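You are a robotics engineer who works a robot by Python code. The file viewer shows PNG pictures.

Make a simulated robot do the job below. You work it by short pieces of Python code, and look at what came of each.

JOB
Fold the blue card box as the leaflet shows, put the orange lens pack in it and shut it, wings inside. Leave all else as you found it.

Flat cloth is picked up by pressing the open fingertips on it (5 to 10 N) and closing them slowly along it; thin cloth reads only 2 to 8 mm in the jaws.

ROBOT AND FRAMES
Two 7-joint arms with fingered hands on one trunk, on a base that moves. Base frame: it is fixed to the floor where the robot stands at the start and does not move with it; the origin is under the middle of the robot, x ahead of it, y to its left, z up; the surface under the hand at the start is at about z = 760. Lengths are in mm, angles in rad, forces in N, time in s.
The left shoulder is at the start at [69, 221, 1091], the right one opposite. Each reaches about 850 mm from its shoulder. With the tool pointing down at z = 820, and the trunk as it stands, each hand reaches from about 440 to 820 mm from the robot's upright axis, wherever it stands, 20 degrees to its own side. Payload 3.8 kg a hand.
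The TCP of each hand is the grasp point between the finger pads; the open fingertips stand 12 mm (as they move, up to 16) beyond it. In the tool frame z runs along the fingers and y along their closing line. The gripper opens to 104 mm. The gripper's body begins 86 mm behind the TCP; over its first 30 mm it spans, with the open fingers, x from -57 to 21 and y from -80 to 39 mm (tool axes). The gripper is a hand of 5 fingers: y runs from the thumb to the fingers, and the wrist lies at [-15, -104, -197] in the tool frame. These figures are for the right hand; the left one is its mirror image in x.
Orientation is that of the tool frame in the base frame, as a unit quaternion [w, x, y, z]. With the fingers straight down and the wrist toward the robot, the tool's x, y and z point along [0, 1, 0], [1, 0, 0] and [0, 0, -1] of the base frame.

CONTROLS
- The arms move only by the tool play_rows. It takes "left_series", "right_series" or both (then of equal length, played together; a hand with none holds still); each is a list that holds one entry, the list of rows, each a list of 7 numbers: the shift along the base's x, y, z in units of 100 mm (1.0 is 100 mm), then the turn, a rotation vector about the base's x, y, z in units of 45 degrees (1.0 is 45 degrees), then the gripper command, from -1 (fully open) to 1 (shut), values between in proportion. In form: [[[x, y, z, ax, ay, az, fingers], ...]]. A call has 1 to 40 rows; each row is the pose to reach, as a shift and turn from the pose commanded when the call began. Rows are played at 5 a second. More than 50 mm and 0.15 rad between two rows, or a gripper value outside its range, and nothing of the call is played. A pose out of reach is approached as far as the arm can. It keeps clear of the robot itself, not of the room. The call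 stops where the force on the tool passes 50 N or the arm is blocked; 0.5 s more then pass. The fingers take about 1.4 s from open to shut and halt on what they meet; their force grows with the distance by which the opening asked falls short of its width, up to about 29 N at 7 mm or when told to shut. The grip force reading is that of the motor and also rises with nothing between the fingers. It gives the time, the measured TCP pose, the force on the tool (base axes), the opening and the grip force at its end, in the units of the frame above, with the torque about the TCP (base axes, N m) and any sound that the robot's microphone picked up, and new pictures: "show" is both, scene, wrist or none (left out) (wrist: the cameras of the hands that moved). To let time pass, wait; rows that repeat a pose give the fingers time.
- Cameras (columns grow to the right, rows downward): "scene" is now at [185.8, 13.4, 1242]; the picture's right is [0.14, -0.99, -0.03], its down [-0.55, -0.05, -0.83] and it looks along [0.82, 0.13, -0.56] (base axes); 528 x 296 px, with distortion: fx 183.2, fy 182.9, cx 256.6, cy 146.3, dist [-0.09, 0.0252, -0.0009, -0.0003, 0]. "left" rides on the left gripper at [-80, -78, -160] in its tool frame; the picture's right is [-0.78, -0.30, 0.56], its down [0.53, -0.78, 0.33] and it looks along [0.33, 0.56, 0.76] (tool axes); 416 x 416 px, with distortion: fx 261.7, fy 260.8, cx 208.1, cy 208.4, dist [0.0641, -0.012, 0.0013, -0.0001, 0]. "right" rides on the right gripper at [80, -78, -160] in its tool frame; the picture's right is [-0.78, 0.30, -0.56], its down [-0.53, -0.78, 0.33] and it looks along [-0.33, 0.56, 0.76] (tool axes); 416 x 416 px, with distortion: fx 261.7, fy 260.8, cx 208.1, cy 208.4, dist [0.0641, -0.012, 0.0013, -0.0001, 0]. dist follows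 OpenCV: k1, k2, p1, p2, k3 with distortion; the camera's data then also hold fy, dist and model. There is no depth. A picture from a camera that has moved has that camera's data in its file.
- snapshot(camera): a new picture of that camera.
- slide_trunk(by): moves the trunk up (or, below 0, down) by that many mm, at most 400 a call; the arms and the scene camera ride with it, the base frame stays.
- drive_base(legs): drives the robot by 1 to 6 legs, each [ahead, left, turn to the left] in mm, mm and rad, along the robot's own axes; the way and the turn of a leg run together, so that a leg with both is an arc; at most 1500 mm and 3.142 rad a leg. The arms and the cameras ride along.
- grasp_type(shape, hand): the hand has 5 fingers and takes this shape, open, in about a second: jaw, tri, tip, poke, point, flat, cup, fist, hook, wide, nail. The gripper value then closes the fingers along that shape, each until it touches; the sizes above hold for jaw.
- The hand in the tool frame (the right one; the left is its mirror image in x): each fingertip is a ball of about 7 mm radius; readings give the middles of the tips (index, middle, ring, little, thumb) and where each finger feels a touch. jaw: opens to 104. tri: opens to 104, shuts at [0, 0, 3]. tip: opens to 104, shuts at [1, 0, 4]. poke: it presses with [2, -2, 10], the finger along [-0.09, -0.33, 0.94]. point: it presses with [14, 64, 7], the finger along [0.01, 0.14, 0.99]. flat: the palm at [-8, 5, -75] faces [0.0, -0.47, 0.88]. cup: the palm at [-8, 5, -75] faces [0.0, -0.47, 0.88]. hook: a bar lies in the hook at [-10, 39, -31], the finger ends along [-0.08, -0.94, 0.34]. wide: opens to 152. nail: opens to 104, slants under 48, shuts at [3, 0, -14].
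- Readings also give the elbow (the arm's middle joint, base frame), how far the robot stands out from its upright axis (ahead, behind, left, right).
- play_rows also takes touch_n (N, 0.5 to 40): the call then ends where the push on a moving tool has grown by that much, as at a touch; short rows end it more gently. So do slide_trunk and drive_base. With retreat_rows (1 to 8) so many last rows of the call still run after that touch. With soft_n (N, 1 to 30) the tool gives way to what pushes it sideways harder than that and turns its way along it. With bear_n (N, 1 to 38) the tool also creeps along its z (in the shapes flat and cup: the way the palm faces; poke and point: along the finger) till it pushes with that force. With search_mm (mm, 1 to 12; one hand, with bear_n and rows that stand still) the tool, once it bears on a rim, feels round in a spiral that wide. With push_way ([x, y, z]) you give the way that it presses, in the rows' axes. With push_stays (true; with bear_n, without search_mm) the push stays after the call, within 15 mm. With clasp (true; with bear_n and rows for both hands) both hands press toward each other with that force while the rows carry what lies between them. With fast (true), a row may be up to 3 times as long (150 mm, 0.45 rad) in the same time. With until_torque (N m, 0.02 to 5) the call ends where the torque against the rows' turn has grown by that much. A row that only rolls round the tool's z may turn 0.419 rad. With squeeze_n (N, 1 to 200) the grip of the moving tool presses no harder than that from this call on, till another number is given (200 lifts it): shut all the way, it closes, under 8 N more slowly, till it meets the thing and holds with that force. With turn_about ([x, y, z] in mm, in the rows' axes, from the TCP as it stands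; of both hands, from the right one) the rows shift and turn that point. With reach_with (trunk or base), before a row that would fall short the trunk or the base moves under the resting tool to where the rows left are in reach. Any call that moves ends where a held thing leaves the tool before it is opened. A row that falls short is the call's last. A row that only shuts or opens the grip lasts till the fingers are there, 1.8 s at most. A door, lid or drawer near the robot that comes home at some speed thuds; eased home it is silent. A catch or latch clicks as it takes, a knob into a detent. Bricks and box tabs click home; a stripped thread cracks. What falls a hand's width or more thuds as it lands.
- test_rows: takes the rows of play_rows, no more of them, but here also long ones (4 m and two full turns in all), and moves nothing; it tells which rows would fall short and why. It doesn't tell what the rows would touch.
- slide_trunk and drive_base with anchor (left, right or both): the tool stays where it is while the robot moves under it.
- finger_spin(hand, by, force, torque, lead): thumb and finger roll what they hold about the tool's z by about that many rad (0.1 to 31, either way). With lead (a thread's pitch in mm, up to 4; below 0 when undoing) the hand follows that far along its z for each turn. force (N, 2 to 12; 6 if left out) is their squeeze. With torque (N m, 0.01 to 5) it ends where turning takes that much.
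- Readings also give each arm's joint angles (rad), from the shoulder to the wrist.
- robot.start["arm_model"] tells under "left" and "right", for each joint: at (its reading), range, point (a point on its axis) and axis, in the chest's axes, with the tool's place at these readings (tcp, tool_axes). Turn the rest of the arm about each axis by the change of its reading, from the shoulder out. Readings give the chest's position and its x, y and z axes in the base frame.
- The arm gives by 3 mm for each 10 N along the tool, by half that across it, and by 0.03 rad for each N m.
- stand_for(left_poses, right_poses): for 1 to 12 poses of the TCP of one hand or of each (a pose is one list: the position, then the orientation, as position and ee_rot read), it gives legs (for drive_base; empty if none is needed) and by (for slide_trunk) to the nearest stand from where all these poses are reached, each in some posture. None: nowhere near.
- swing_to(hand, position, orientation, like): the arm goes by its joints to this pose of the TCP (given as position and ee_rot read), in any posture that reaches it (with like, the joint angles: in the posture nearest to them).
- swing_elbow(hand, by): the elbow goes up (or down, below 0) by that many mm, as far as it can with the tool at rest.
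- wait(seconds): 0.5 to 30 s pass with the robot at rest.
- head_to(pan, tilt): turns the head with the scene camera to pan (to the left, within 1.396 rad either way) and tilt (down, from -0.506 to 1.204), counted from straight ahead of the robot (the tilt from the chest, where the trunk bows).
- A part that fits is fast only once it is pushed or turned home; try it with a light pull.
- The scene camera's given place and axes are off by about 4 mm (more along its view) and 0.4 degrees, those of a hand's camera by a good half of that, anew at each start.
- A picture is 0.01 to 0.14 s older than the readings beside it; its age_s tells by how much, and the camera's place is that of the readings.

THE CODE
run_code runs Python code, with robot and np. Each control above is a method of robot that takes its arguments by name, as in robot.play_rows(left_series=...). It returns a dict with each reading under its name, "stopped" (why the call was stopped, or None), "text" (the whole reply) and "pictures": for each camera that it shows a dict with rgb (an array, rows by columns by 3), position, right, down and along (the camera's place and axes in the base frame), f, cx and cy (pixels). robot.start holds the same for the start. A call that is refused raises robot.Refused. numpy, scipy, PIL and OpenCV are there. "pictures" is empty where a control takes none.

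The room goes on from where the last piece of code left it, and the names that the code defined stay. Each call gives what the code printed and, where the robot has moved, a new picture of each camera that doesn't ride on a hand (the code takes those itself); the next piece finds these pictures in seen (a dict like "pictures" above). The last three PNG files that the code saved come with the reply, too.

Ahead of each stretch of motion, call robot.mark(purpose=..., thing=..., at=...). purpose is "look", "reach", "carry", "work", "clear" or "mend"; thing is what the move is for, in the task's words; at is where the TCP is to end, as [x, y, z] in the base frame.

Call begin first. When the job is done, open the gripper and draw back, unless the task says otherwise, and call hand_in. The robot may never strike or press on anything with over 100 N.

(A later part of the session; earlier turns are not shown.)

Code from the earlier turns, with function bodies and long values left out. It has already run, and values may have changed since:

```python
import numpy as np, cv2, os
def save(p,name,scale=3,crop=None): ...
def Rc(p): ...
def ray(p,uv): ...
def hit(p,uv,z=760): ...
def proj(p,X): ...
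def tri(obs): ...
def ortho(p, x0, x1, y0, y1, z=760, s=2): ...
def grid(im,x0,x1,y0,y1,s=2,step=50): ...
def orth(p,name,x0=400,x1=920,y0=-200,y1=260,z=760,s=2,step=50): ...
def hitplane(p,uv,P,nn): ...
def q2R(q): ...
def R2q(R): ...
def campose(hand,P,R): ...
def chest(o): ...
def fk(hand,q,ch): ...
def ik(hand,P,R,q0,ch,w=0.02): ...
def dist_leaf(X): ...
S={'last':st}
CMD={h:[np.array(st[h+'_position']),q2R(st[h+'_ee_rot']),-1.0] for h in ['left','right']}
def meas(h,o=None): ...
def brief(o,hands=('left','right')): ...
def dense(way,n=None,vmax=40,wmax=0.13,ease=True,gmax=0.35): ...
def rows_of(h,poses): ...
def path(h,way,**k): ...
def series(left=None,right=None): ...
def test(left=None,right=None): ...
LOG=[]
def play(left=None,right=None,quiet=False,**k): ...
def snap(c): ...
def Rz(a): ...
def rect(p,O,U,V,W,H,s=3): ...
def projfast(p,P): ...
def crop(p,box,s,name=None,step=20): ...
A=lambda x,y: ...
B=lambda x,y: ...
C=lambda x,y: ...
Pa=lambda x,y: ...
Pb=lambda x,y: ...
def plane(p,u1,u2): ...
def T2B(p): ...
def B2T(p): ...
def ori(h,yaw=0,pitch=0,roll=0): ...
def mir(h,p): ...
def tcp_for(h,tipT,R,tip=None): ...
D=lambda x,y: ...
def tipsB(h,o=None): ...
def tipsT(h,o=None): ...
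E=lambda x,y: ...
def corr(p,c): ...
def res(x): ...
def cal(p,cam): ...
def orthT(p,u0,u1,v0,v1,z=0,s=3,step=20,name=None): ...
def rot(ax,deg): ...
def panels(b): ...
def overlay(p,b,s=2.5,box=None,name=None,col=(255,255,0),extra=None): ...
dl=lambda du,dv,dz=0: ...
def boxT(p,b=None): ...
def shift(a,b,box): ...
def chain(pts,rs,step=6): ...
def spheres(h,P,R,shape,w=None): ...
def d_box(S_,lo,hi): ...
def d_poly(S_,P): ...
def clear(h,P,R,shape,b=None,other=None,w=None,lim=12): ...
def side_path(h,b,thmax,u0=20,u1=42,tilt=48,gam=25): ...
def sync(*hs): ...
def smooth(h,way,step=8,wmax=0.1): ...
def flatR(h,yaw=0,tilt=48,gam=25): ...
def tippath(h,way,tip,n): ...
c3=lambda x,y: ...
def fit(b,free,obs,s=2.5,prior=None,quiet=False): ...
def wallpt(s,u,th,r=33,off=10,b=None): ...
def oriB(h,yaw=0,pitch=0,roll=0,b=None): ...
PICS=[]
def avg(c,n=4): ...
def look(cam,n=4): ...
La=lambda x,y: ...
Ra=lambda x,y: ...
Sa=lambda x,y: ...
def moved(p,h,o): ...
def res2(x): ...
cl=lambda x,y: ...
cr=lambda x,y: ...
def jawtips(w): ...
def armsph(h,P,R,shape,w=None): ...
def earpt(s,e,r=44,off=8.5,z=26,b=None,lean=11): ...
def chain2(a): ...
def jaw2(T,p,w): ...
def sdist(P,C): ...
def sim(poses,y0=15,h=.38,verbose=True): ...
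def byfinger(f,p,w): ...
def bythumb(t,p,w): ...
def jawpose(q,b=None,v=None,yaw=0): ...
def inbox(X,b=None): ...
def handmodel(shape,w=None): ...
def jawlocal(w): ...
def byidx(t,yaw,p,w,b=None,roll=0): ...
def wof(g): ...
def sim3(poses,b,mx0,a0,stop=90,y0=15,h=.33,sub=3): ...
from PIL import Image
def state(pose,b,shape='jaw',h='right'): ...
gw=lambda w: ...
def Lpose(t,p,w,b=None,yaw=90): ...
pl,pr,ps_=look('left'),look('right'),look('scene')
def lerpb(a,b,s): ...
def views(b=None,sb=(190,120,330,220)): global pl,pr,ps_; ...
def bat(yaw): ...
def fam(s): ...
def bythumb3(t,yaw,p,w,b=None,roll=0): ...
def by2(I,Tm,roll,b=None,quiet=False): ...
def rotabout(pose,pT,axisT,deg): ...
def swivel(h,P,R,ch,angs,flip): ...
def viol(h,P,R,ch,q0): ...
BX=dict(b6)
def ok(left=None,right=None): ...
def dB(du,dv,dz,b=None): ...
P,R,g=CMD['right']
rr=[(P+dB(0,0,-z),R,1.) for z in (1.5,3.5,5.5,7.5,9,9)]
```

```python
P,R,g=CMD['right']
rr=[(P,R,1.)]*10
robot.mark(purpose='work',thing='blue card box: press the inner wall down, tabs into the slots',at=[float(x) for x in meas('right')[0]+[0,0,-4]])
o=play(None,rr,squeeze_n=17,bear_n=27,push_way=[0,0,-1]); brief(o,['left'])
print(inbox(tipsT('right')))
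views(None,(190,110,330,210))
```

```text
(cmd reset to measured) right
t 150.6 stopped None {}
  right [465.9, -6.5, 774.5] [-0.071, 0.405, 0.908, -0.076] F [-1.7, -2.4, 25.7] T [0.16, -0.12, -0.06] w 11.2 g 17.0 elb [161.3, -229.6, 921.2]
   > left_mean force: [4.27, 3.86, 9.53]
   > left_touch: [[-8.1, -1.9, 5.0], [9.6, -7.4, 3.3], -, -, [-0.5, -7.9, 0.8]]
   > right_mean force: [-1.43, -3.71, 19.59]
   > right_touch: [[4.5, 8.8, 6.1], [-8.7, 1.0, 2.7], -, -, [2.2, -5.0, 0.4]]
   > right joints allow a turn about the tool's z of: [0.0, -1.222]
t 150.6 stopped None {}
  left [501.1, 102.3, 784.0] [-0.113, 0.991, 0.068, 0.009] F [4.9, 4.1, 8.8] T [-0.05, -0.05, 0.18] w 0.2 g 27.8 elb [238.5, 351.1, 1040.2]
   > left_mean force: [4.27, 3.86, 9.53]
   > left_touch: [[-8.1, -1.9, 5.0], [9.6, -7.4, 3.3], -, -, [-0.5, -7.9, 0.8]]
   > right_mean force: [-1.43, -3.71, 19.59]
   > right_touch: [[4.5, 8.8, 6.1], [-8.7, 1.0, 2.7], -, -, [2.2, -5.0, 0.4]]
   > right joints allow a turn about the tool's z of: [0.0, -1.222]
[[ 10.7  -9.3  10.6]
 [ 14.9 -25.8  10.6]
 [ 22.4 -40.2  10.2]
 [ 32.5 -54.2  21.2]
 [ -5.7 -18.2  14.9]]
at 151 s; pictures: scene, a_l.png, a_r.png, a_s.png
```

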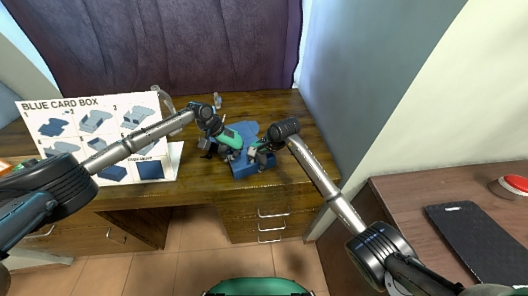

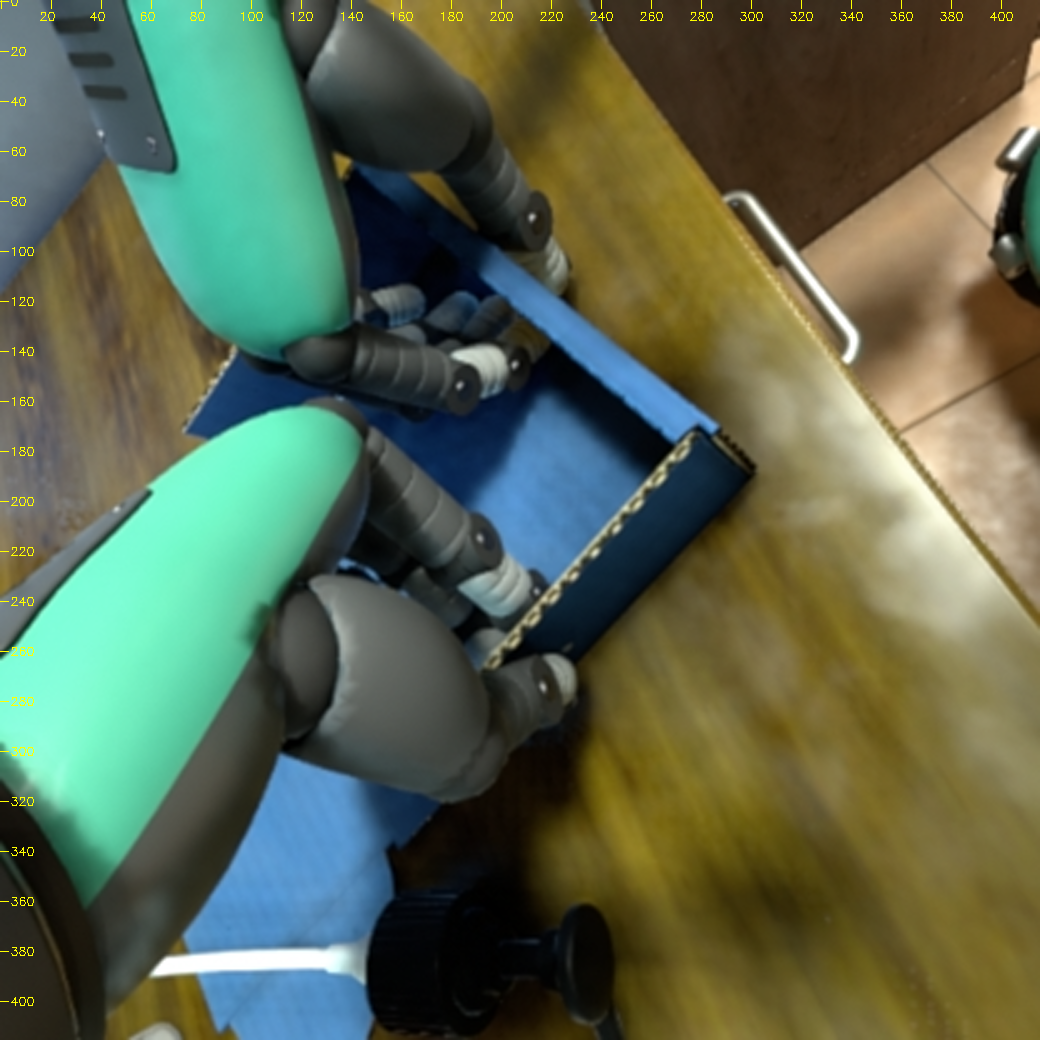

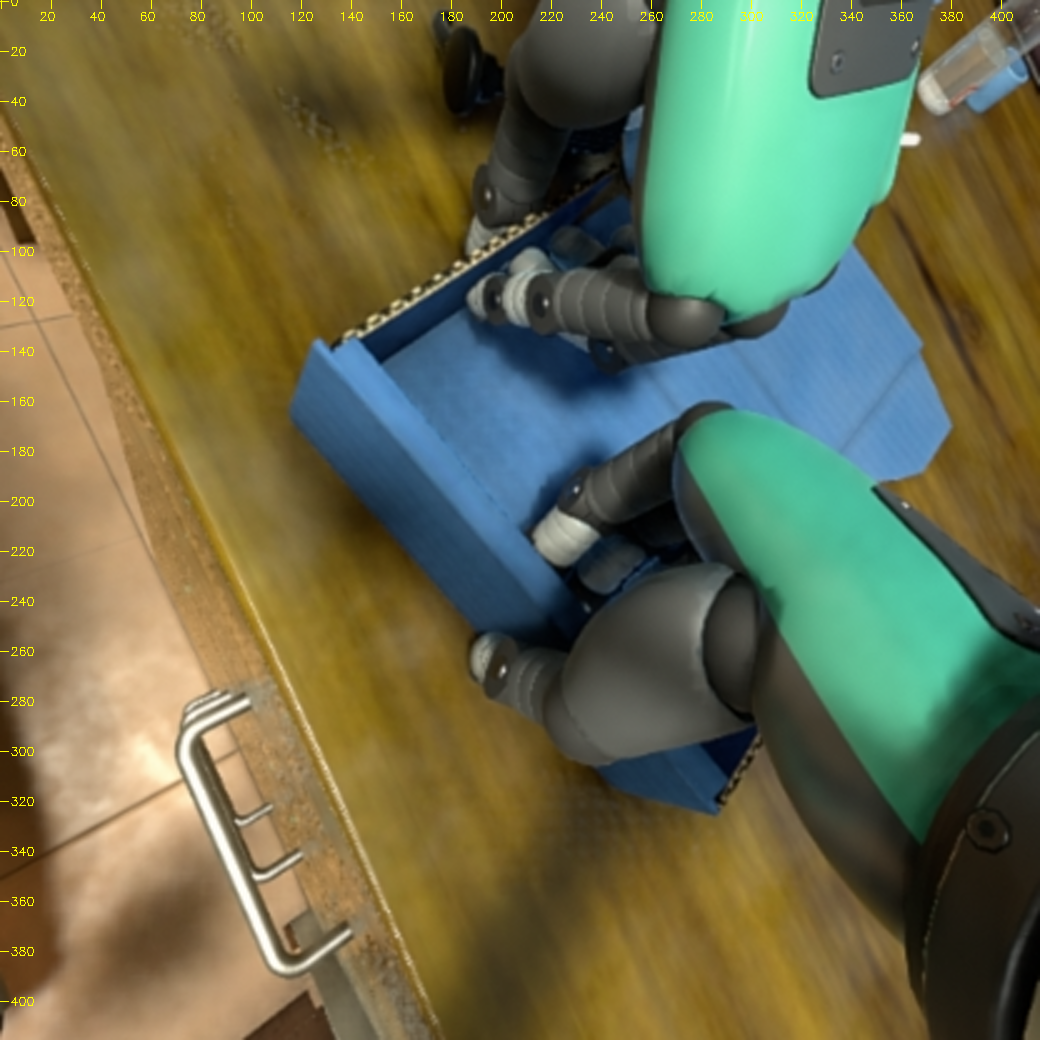

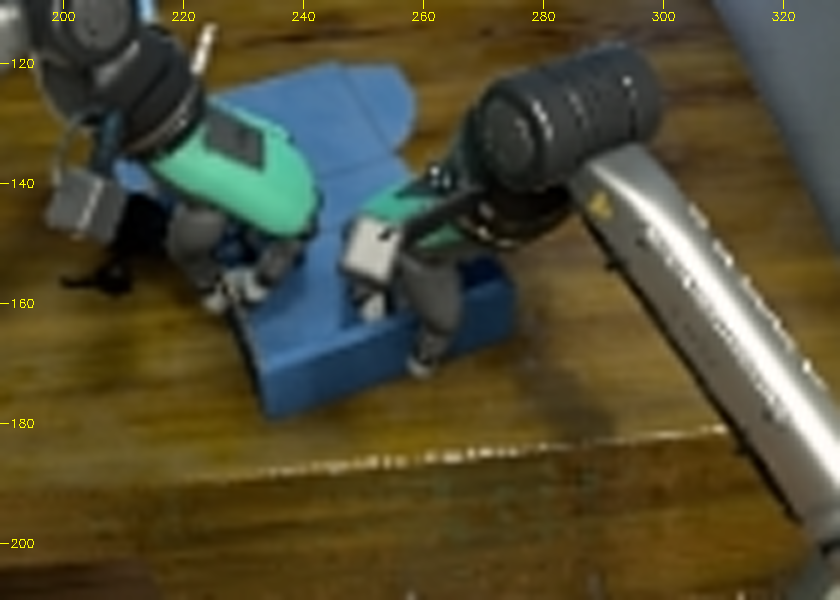

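```python
pl,pr=look('left',8),look('right',8)
def enh(p,box,s,name,g=0.6):
    q=dict(p); q['rgb']=(255*(p['rgb']/255.)**g).astype(np.uint8); crop(q,box,s,name,step=10)
enh(pl,(250,150,310,200),16,'/tmp/c1.png'); enh(pr,(110,120,170,175),16,'/tmp/c2.png'); enh(pl,(120,50,290,200),6,'/tmp/c3.png',0.45)
```

```text
at 151 s; pictures: c1.png, c2.png, c3.png
```

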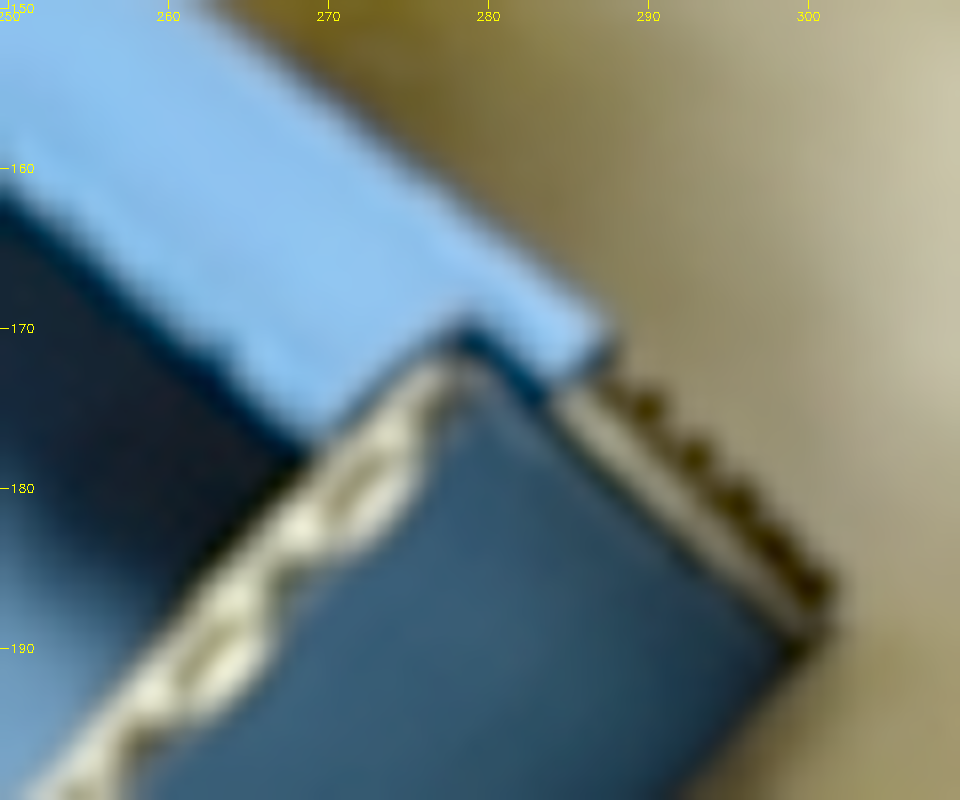

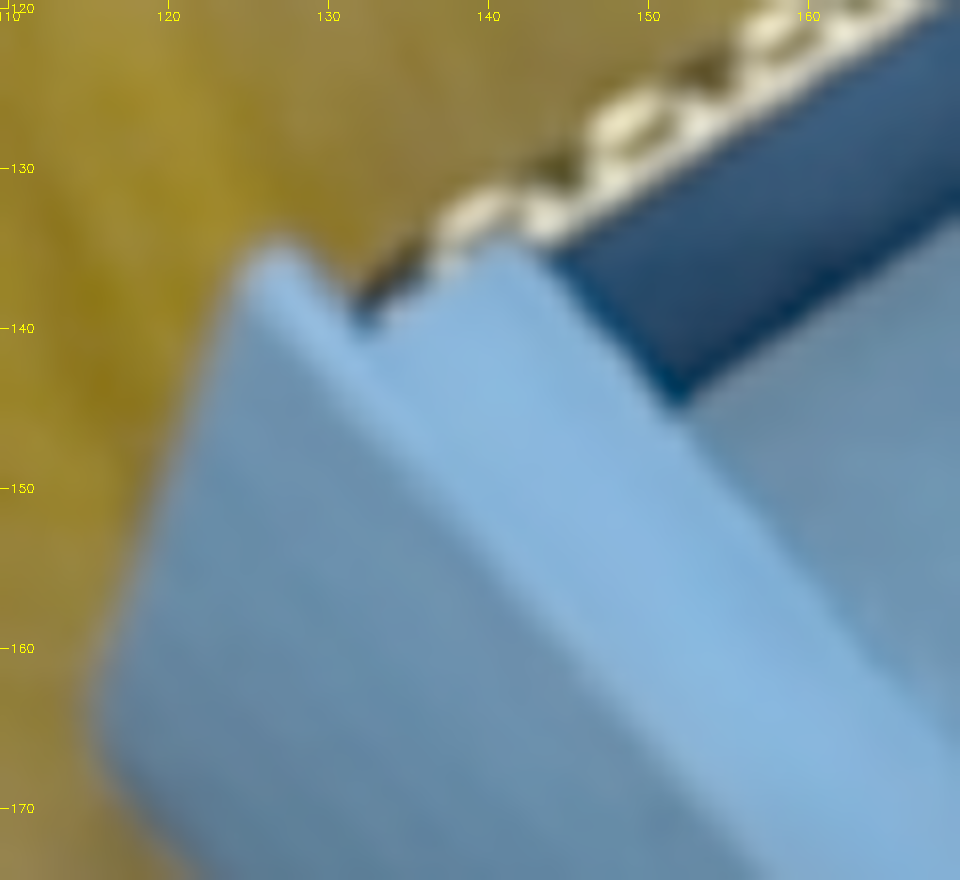

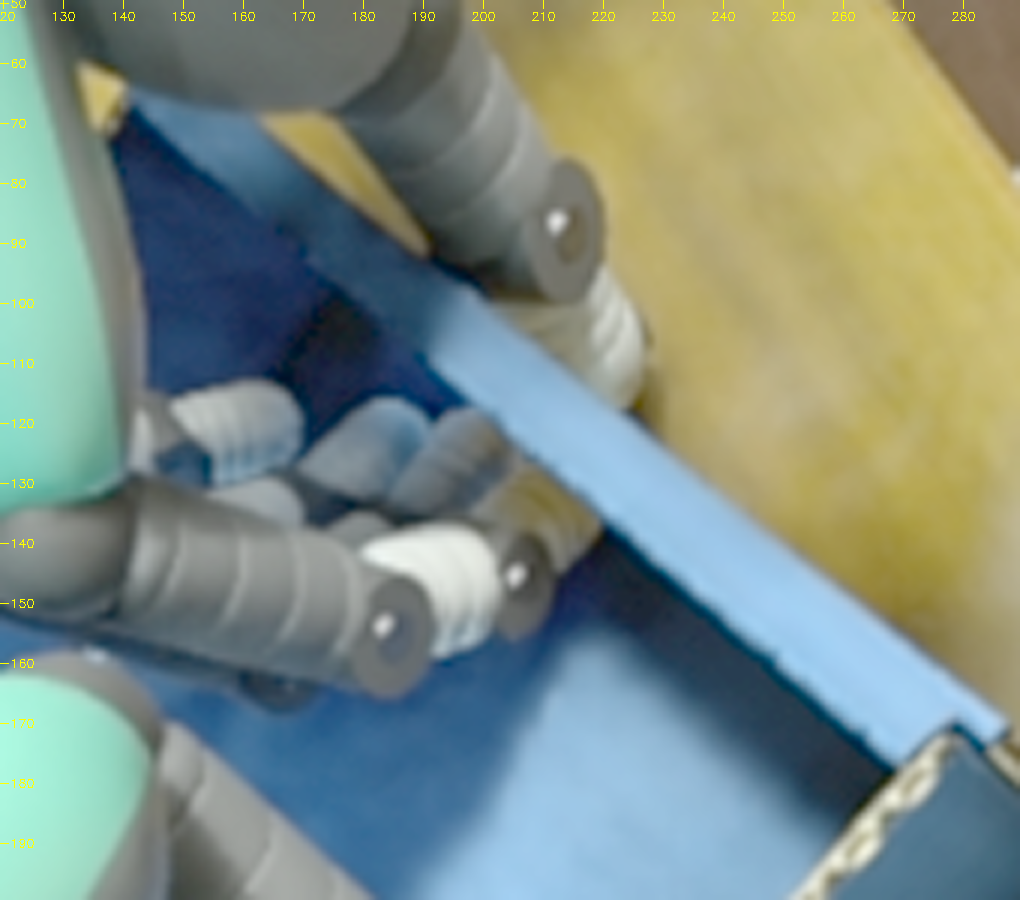

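```python
for n,a,c in [('outer top',(288,170.7),(124.3,136)),('inner top of front',(283.3,174.3),(127.5,134)),('notch',(278.7,169.3),(132.3,140.5)),('strip inner',(269,178),(141.3,134)),('bottom',(302,186.5),(115,165))]:
    X,res=tri([(pl,np.array(a,float)),(pr,np.array(c,float))]); print(n,inbox(B2T(X)),res)
print(inbox(B2T(pl['position'])),inbox(B2T(pr['position'])))
```

```text
outer top [-2.7 75.2 51.6] [array([-0.1,  0. ]), array([-0.1,  0. ])]
inner top of front [-0.1 75.1 51.8] [array([ 0.7, -0.1]), array([0.7, 0. ])]
notch [-0.4 70.8 51.4] [array([ 0.3, -0.1]), array([0.3, 0. ])]
strip inner [ 6.3 70.9 52.9] [array([ 0.6, -0.1]), array([0.6, 0. ])]
bottom [-2.9 74.1  7.5] [array([ 0.6, -0.1]), array([0.5, 0. ])]
[  3.3 127.6 190.9] [-67.4  31.4 196.8]
at 151 s; pictures: none, as the robot has not moved
```

```python
o=S['last']; P,R=meas('right')
print([inbox(B2T(P+R.apply(t))) for t in o['right_touch'] if t is not None and not isinstance(t,str)])
P,R,g=CMD['right']
rr=[(P+dB(0,0,z),R,1.) for z in (4,8,9.5,9.5,9.5,9.5)]
robot.mark(purpose='work',thing='blue card box: press the foot of the inner wall out against the ears',at=[float(x) for x in P])
o=play(None,rr,squeeze_n=200); brief(o,['left'])
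P,R=meas('right'); print(inbox(tipsT('right'))); print([inbox(B2T(P+R.apply(t))) for t in o['right_touch'] if t is not None and not isinstance(t,str)])
```

```text
[array([  9.5, -11.3,   7.1]), array([  7.6, -26.4,  11.1]), array([ -1.2, -18.3,  15.2])]
t 151.9 stopped None {}
  right [465.2, -8.8, 776.4] [-0.073, 0.404, 0.908, -0.079] F [-1.4, -1.7, 10.9] T [0.17, -0.14, 0.0] w 9.4 g 28.9 elb [163.5, -237.4, 923.4]
   > left_mean force: [2.62, 3.6, 10.11]
   > left_touch: [[-8.0, -2.2, 5.1], [10.3, -7.4, 2.5], -, -, [0.0, -8.3, 1.0]]
   > right_mean force: [-0.67, -1.83, 10.91]
   > right_touch: [[6.0, 9.0, 3.8], [-8.5, 3.1, 1.7], -, -, [2.4, -4.0, 0.1]]
   > right joints allow a turn about the tool's z of: [0.0, -1.222]
t 151.9 stopped None {}
  left [501.2, 102.2, 783.9] [-0.114, 0.991, 0.067, 0.009] F [2.1, 3.6, 9.7] T [-0.03, 0.02, 0.19] w 0.2 g 28.0 elb [238.0, 351.9, 1041.0]
   > left_mean force: [2.62, 3.6, 10.11]
   > left_touch: [[-8.0, -2.2, 5.1], [10.3, -7.4, 2.5], -, -, [0.0, -8.3, 1.0]]
   > right_mean force: [-0.67, -1.83, 10.91]
   > right_touch: [[6.0, 9.0, 3.8], [-8.5, 3.1, 1.7], -, -, [2.4, -4.0, 0.1]]
   > right joints allow a turn about the tool's z of: [0.0, -1.222]
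[[ 11.8 -11.7  12. ]
 [ 13.5 -28.4  12.8]
 [ 20.8 -42.1  12. ]
 [ 29.8 -56.8  23.2]
 [ -6.1 -19.6  17.3]]
[array([  8.1, -11.7,  11.3]), array([  8.1, -27.4,  13.5]), array([ -1.8, -19.6,  17.3])]
at 152 s; pictures: scene
```

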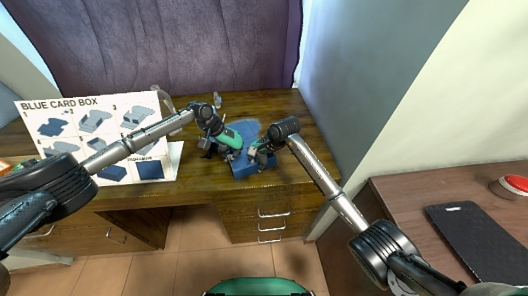

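```python
def Lidx(t,yaw,p,w,b=None,roll=0):
    R=oriB('left',yaw,p,roll,b=b); tip=mir('left',handmodel('jaw',w)['i'][-1,:3])
    return (T2B(boxT(t,b))-R.apply(tip),R,gw(w))
Rs=armsph('right',*meas('right'),'jaw',9.4)
PL,RL,gL=CMD['left']
bq=dict(BX); bq['v']=BX['v']-2
way=[(PL+dl(0,0,7),RL,gw(16)),(PL+dl(0,2,30),RL,gw(22)),Lidx((58,60,68),102,0,18),Lidx((14,52,70),98,14,2),Lidx((3.5,50,63),98,15,0)]
ll=path('left',way,n=13)
for x in ll: print(inbox(B2T(x[0])),round(wof(x[2])),clear('left',x[0],x[1],'jaw',bq,Rs,wof(x[2])))
ok(ll)
```

```text
[75.  68.9 19.9] 4 t-sL:-5.5 i-sL:3.6 i-base:4.4 m-base:4.8 i-table:6.9 m-table:7.3 r-table:11.2
[75.  68.9 23.2] 11 t-sL:-1.7 i-table:9.1 m-table:9.6
[75.2 69.6 33.5] 18 t-sL:2.8
[75.  71.  49.8] 22 
[72.8 71.9 56.3] 21 
[70.5 72.7 62.7] 20 
[68.3 73.5 69.1] 19 
[61.6 72.2 72.4] 16 
[50.3 68.6 72.3] 12 
[38.9 65.  72.2] 8 
[27.6 61.4 72.2] 4 
[16.7 58.1 69.3] 1 m-other_palm:24.0
[10.5 56.4 65.2] 0 i-t:2.5 i-i:2.7 t-i:2.8 t-t:2.8 i-f:3.2 r-other_palm:20.6 m-other_palm:22.6
every row is in reach
at 152 s; pictures: scene
```

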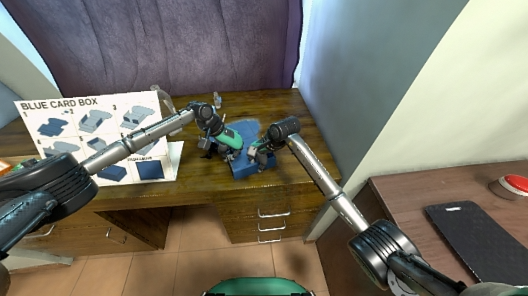

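```python
robot.mark(purpose='reach',thing='blue card box: top of the inner wall',at=[float(x) for x in ll[-1][0]])
o=play(ll,[tuple(CMD['right'])]*len(ll),squeeze_n=12)
print(inbox(tipsT('left')))
tl=inbox(tipsT('left'))[0]
if o['stopped'] is None and abs(tl[0]-3.5)<2:
    P,R,g=CMD['left']
    robot.mark(purpose='work',thing='blue card box: press the top of the inner wall down',at=[float(x) for x in P+[0,0,-5]])
    o=play([(P,R,1.)]*9,None,squeeze_n=200,bear_n=30,push_way=[0,0,-1],push_stays=True); brief(o,['right'])
    print(inbox(tipsT('left')))
views(None,(190,110,330,210))
```

```text
(cmd reset to measured) right
t 155.7 stopped None {}
  left [443.0, 65.4, 825.9] [0.128, 0.985, 0.114, 0.017] F [0.3, 0.4, 0.5] T [-0.01, 0.0, 0.01] w 0.2 g 11.5 elb [162.6, 417.1, 1019.2]
  right [465.1, -7.3, 772.9] [-0.073, 0.404, 0.908, -0.08] F [0.0, 0.1, 11.4] T [0.08, -0.03, -0.07] w 11.0 g 11.7 elb [161.1, -233.8, 923.5]
   > right_touch: [[4.4, 8.3, 5.1], [-9.0, 2.8, 2.4], -, -, [2.6, -4.3, 1.2]]
   > left joints allow a turn about the tool's z of: [2.443, -2.443]
   > right joints allow a turn about the tool's z of: [0.0, -1.222]
[[ 2.6 52.6 63.3]
 [18.9 52.4 63.3]
 [37.  48.6 66.9]
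 [51.4 49.4 78.8]
 [ 9.  60.3 63. ]]
(cmd reset to measured) left
t 157.9 stopped None {}
  left [447.3, 62.7, 822.6] [0.14, 0.983, 0.116, 0.021] F [2.6, -1.2, 28.7] T [-0.27, 0.18, 0.04] w 0.2 g 29.3 elb [164.4, 414.5, 1014.6]
   > left_mean force: [0.92, 1.29, 22.8]
   > right_mean force: [1.71, -0.42, 9.61]
   > right_touch: [[5.6, 9.8, 6.4], [-9.0, 3.3, 3.6], -, -, [3.6, -2.5, 1.5]]
   > left joints allow a turn about the tool's z of: [2.443, -2.618]
t 157.9 stopped None {}
  right [464.3, -7.7, 774.4] [-0.073, 0.405, 0.908, -0.079] F [2.8, -1.3, 9.6] T [0.09, -0.04, -0.06] w 10.6 g 12.5 elb [161.1, -233.8, 923.5]
   > left_mean force: [0.92, 1.29, 22.8]
   > right_mean force: [1.71, -0.42, 9.61]
   > right_touch: [[5.6, 9.8, 6.4], [-9.0, 3.3, 3.6], -, -, [3.6, -2.5, 1.5]]
   > left joints allow a turn about the tool's z of: [2.443, -2.618]
[[ 3.4 50.9 59.2]
 [20.2 50.1 60.6]
 [40.  44.6 63.8]
 [54.4 45.9 75.7]
 [10.9 46.5 67.8]]
at 158 s; pictures: scene, a_l.png, a_r.png, a_s.png
```

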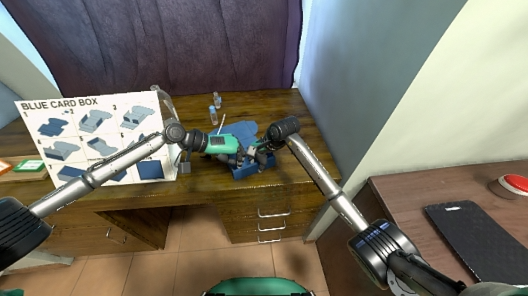

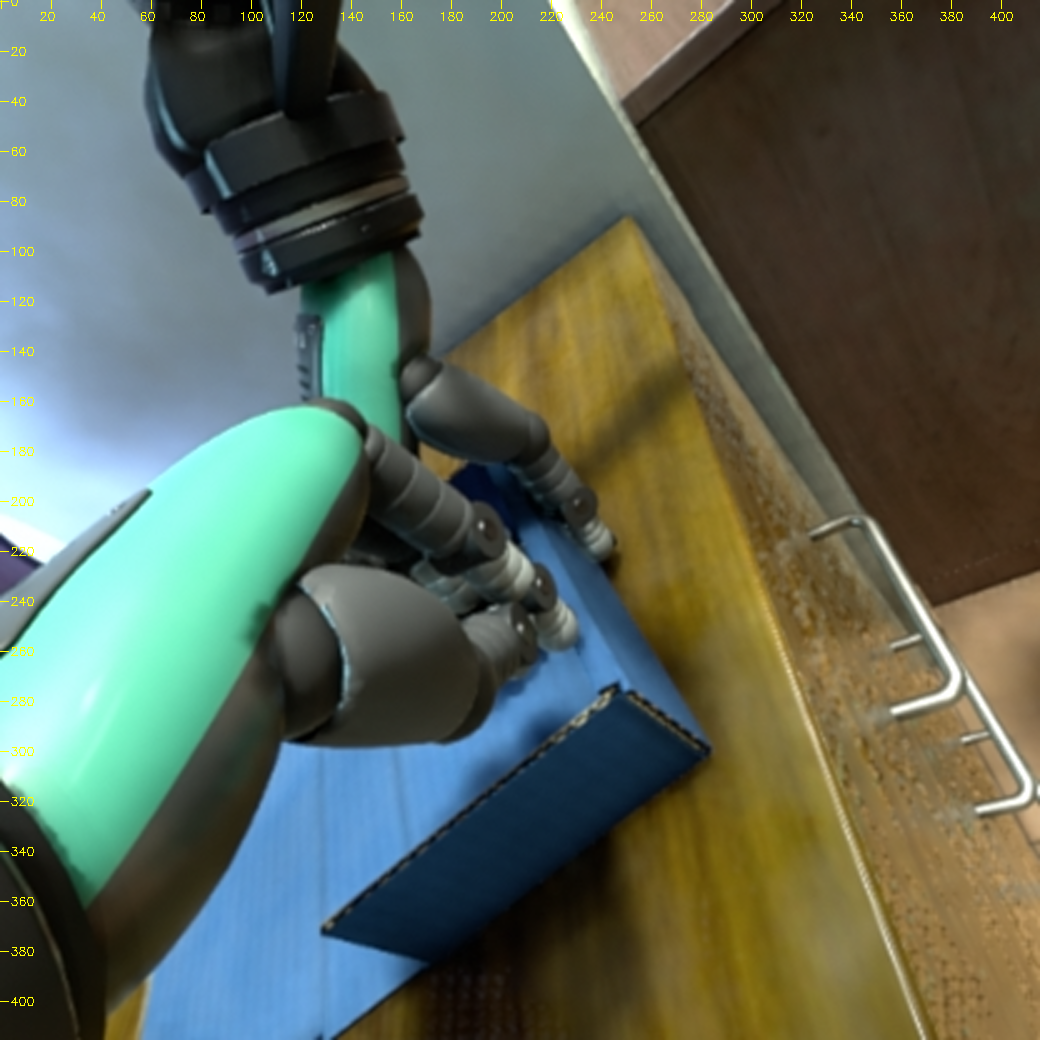

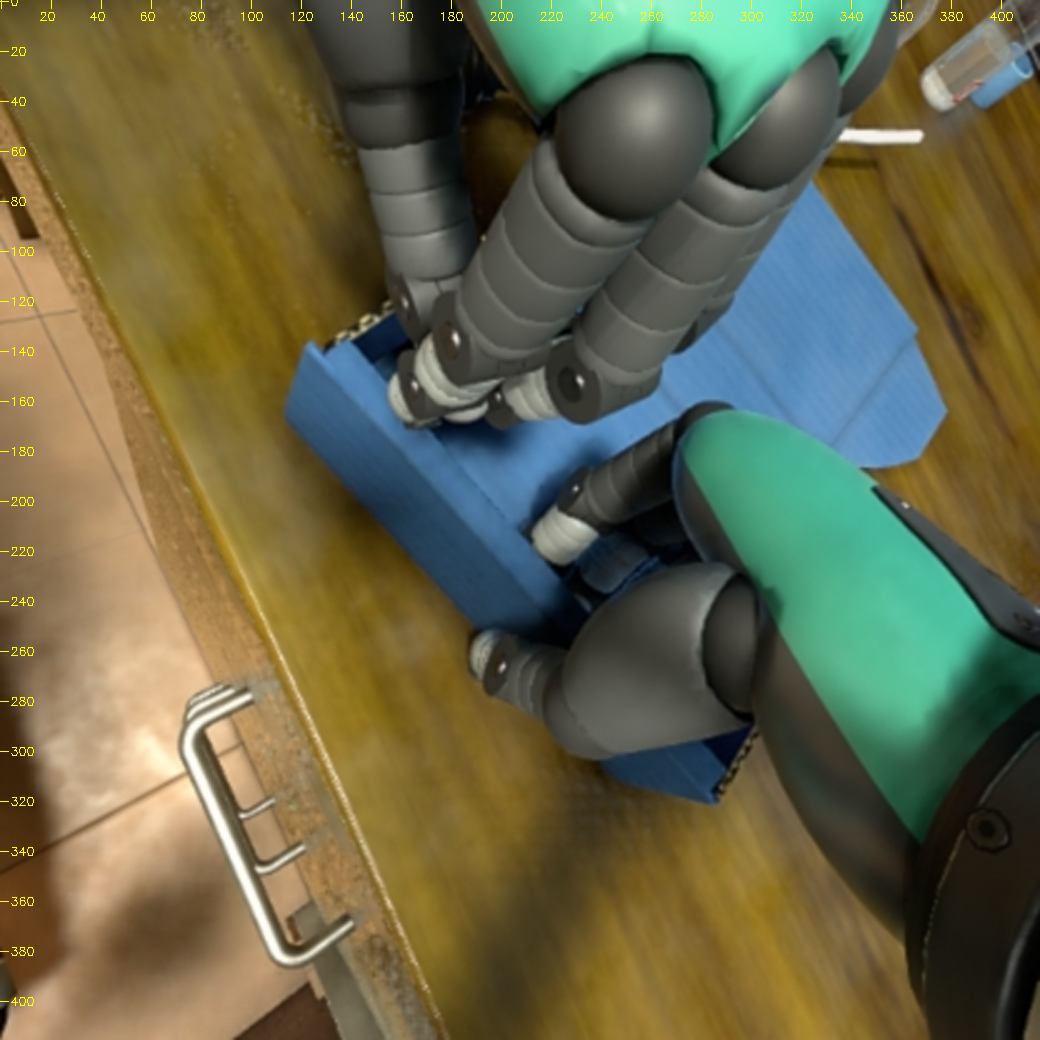

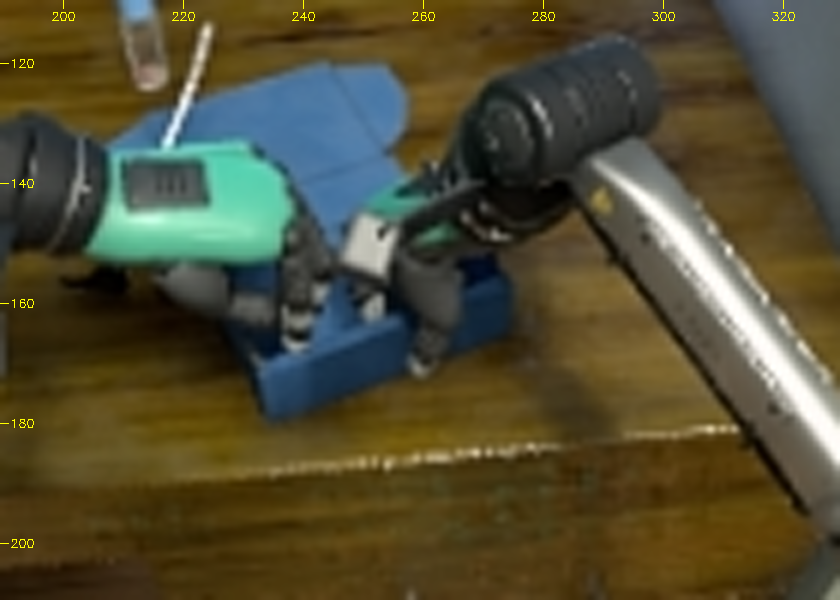

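```python
print([ (oo['time'],l) for oo in LOG for l in oo['text'].split('\n') if any(w in l.lower() for w in ('click','sound','heard','thud','micro'))])
print([l for l in S['last']['text'].split('\n') if 'press' in l])
P,R,g=CMD['right']
robot.mark(purpose='work',thing='blue card box: inner wall out against the ears, top pressed down',at=[float(x) for x in P])
o=play(None,[(P+dB(0,0,z),R,1.) for z in (2,4,4,4,4)],squeeze_n=200); brief(o,['left'])
def touches(h):
    o=S['last']; P,R=meas(h); return [inbox(B2T(P+R.apply(t))) for t in (o.get(h+'_touch') or []) if t is not None and not isinstance(t,str)]
print(inbox(tipsT('left'))[0],touches('right'))
```

```text
[]
['left_still pressing with: 30']
t 159.0 stopped None {}
  right [463.6, -7.9, 775.9] [-0.072, 0.405, 0.908, -0.08] F [-0.2, 0.1, 3.3] T [0.15, -0.15, -0.05] w 8.9 g 29.1 elb [163.0, -235.2, 920.6]
   > left_mean force: [1.62, -0.71, 29.18]
   > right_mean force: [0.72, -0.56, 3.5]
   > right_touch: [[6.0, 9.5, 5.1], [-8.9, 4.0, 3.6], -, -, [3.0, -3.7, 0.5]]
   > right joints allow a turn about the tool's z of: [0.0, -1.222]
t 159.0 stopped None {}
  left [447.4, 62.9, 822.7] [0.14, 0.983, 0.116, 0.021] F [2.2, -0.5, 29.0] T [-0.24, 0.21, 0.01] w 0.2 g 28.9 elb [164.4, 414.5, 1014.6]
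   > left_mean force: [1.62, -0.71, 29.18]
   > right_mean force: [0.72, -0.56, 3.5]
   > right_touch: [[6.0, 9.5, 5.1], [-8.9, 4.0, 3.6], -, -, [3.0, -3.7, 0.5]]
   > right joints allow a turn about the tool's z of: [0.0, -1.222]
[ 3.6 51.1 59.3] [array([  7.1, -10.2,   9.4]), array([  7.5, -26. ,  11. ]), array([ -3. , -17.6,  16.4])]
at 159 s; pictures: scene
```

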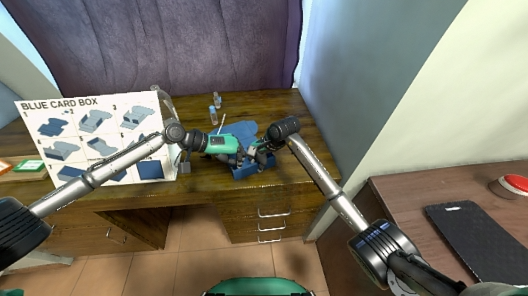

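```python
print([(i,t,c) for i,(t,c,q) in enumerate(PICS)])
```

```text
[(0, 80.8, 'left'), (1, 80.8, 'right'), (2, 80.8, 'scene'), (3, 80.8, 'left'), (4, 80.8, 'right'), (5, 83.7, 'left'), (6, 83.7, 'right'), (7, 88.8, 'left'), (8, 88.8, 'right'), (9, 92.5, 'left'), (10, 92.5, 'right'), (11, 96.7, 'left'), (12, 100.5, 'left'), (13, 100.5, 'right'), (14, 107.2, 'left'), (15, 107.2, 'right'), (16, 107.2, 'scene'), (17, 112.7, 'left'), (18, 112.7, 'right'), (19, 115.4, 'left'), (20, 115.4, 'right'), (21, 115.4, 'scene'), (22, 118.7, 'left'), (23, 118.7, 'right'), (24, 118.7, 'scene'), (25, 118.7, 'left'), (26, 118.7, 'right'), (27, 122.4, 'left'), (28, 122.4, 'right'), (29, 122.4, 'scene'), (30, 125.3, 'left'), (31, 125.3, 'right'), (32, 125.3, 'scene'), (33, 129.1, 'left'), (34, 129.1, 'right'), (35, 129.1, 'scene'), (36, 132.9, 'left'), (37, 132.9, 'right'), (38, 132.9, 'scene'), (39, 135.8, 'left'), (40, 135.8, 'right'), (41, 135.8, 'scene'), (42, 138.8, 'left'), (43, 138.8, 'right'), (44, 138.8, 'scene'), (45, 141.7, 'left'), (46, 141.7, 'right'), (47, 141.7, 'scene'), (48, 144.9, 'left'), (49, 144.9, 'right'), (50, 144.9, 'scene'), (51, 147.1, 'left'), (52, 147.1, 'right'), (53, 147.1, 'scene'), (54, 148.4, 'left'), (55, 148.4, 'right'), (56, 148.4, 'scene'), (57, 150.6, 'left'), (58, 150.6, 'right'), (59, 150.6, 'scene'), (60, 150.6, 'left'), (61, 150.6, 'right'), (62, 157.9, 'left'), (63, 157.9, 'right'), (64, 157.9, 'scene')]
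at 159 s; pictures: none, as the robot has not moved
```

```python
def g_(p,g=0.7):
    q=dict(p); q['rgb']=(255*(p['rgb']/255.)**g).astype(np.uint8); return q
ims=[cv2.resize(PICS[i][2]['rgb'],(520,520)) for i in (3,5,7,11,12,14)]
Image.fromarray(np.vstack([np.hstack(ims[:3]),np.hstack(ims[3:])])).save('/tmp/c1.png')
orthT(g_(PICS[33][2]),60,110,-65,110,z=3,s=7,step=5,name='/tmp/c2.png');
```

```text
at 159 s; pictures: c1.png, c2.png
```

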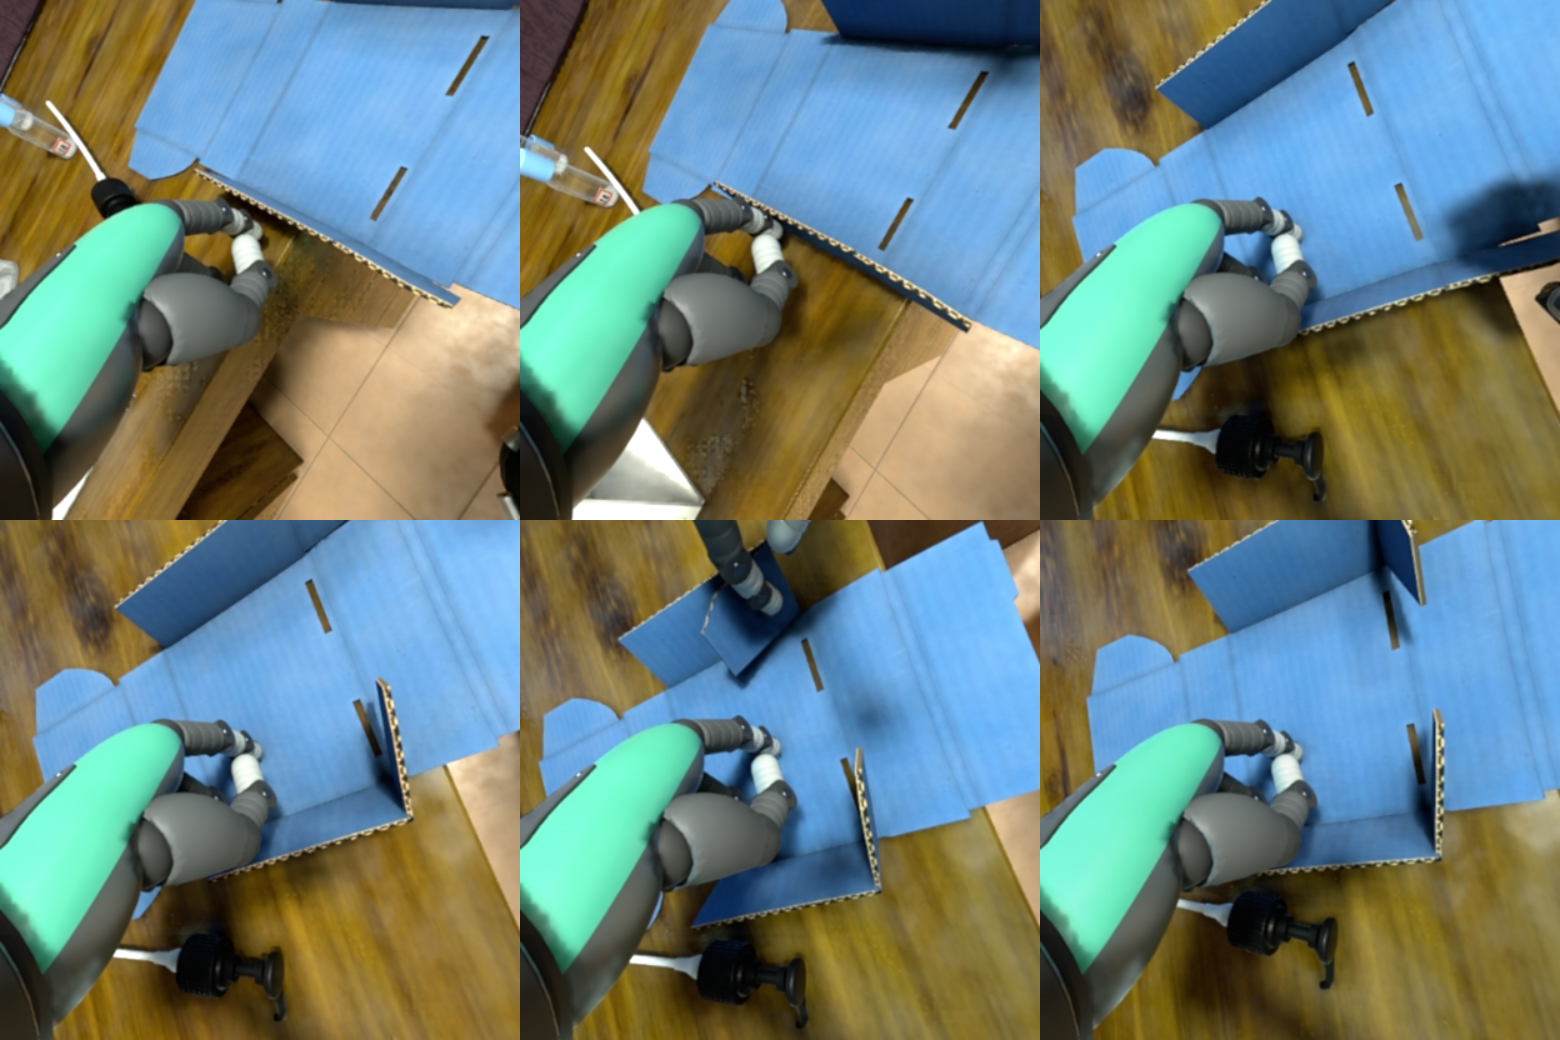

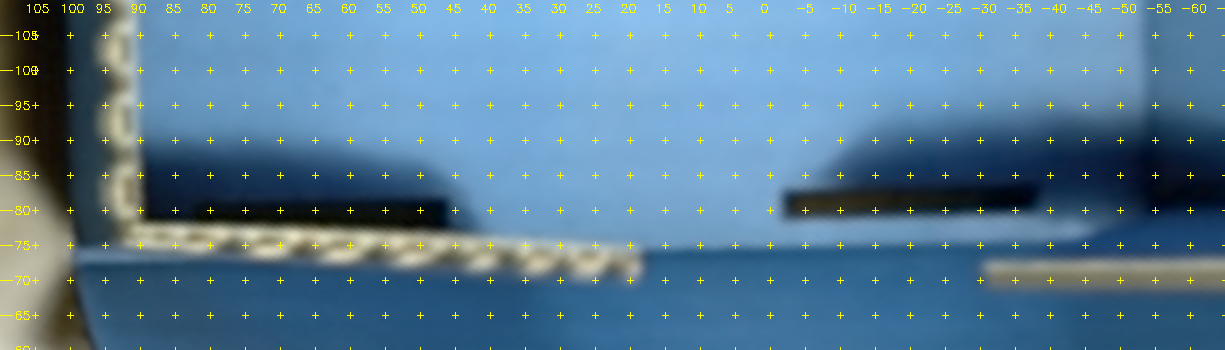

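```python
def sharp(p):
    q=dict(p); im=p['rgb'].astype(float); bl=cv2.GaussianBlur(im,(0,0),12); q['rgb']=np.clip(128+(im-bl)*4,0,255).astype(np.uint8); return q
orthT(PICS[12][2],-80,70,-80,120,z=3,s=6,step=10,name='/tmp/c1.png'); orthT(sharp(PICS[12][2]),-80,70,-80,120,z=3,s=6,step=10,name='/tmp/c2.png');
orthT(sharp(PICS[7][2]),-80,70,-80,120,z=3,s=6,step=10,name='/tmp/c3.png');
```

```text
at 159 s; pictures: c1.png, c2.png, c3.png
```

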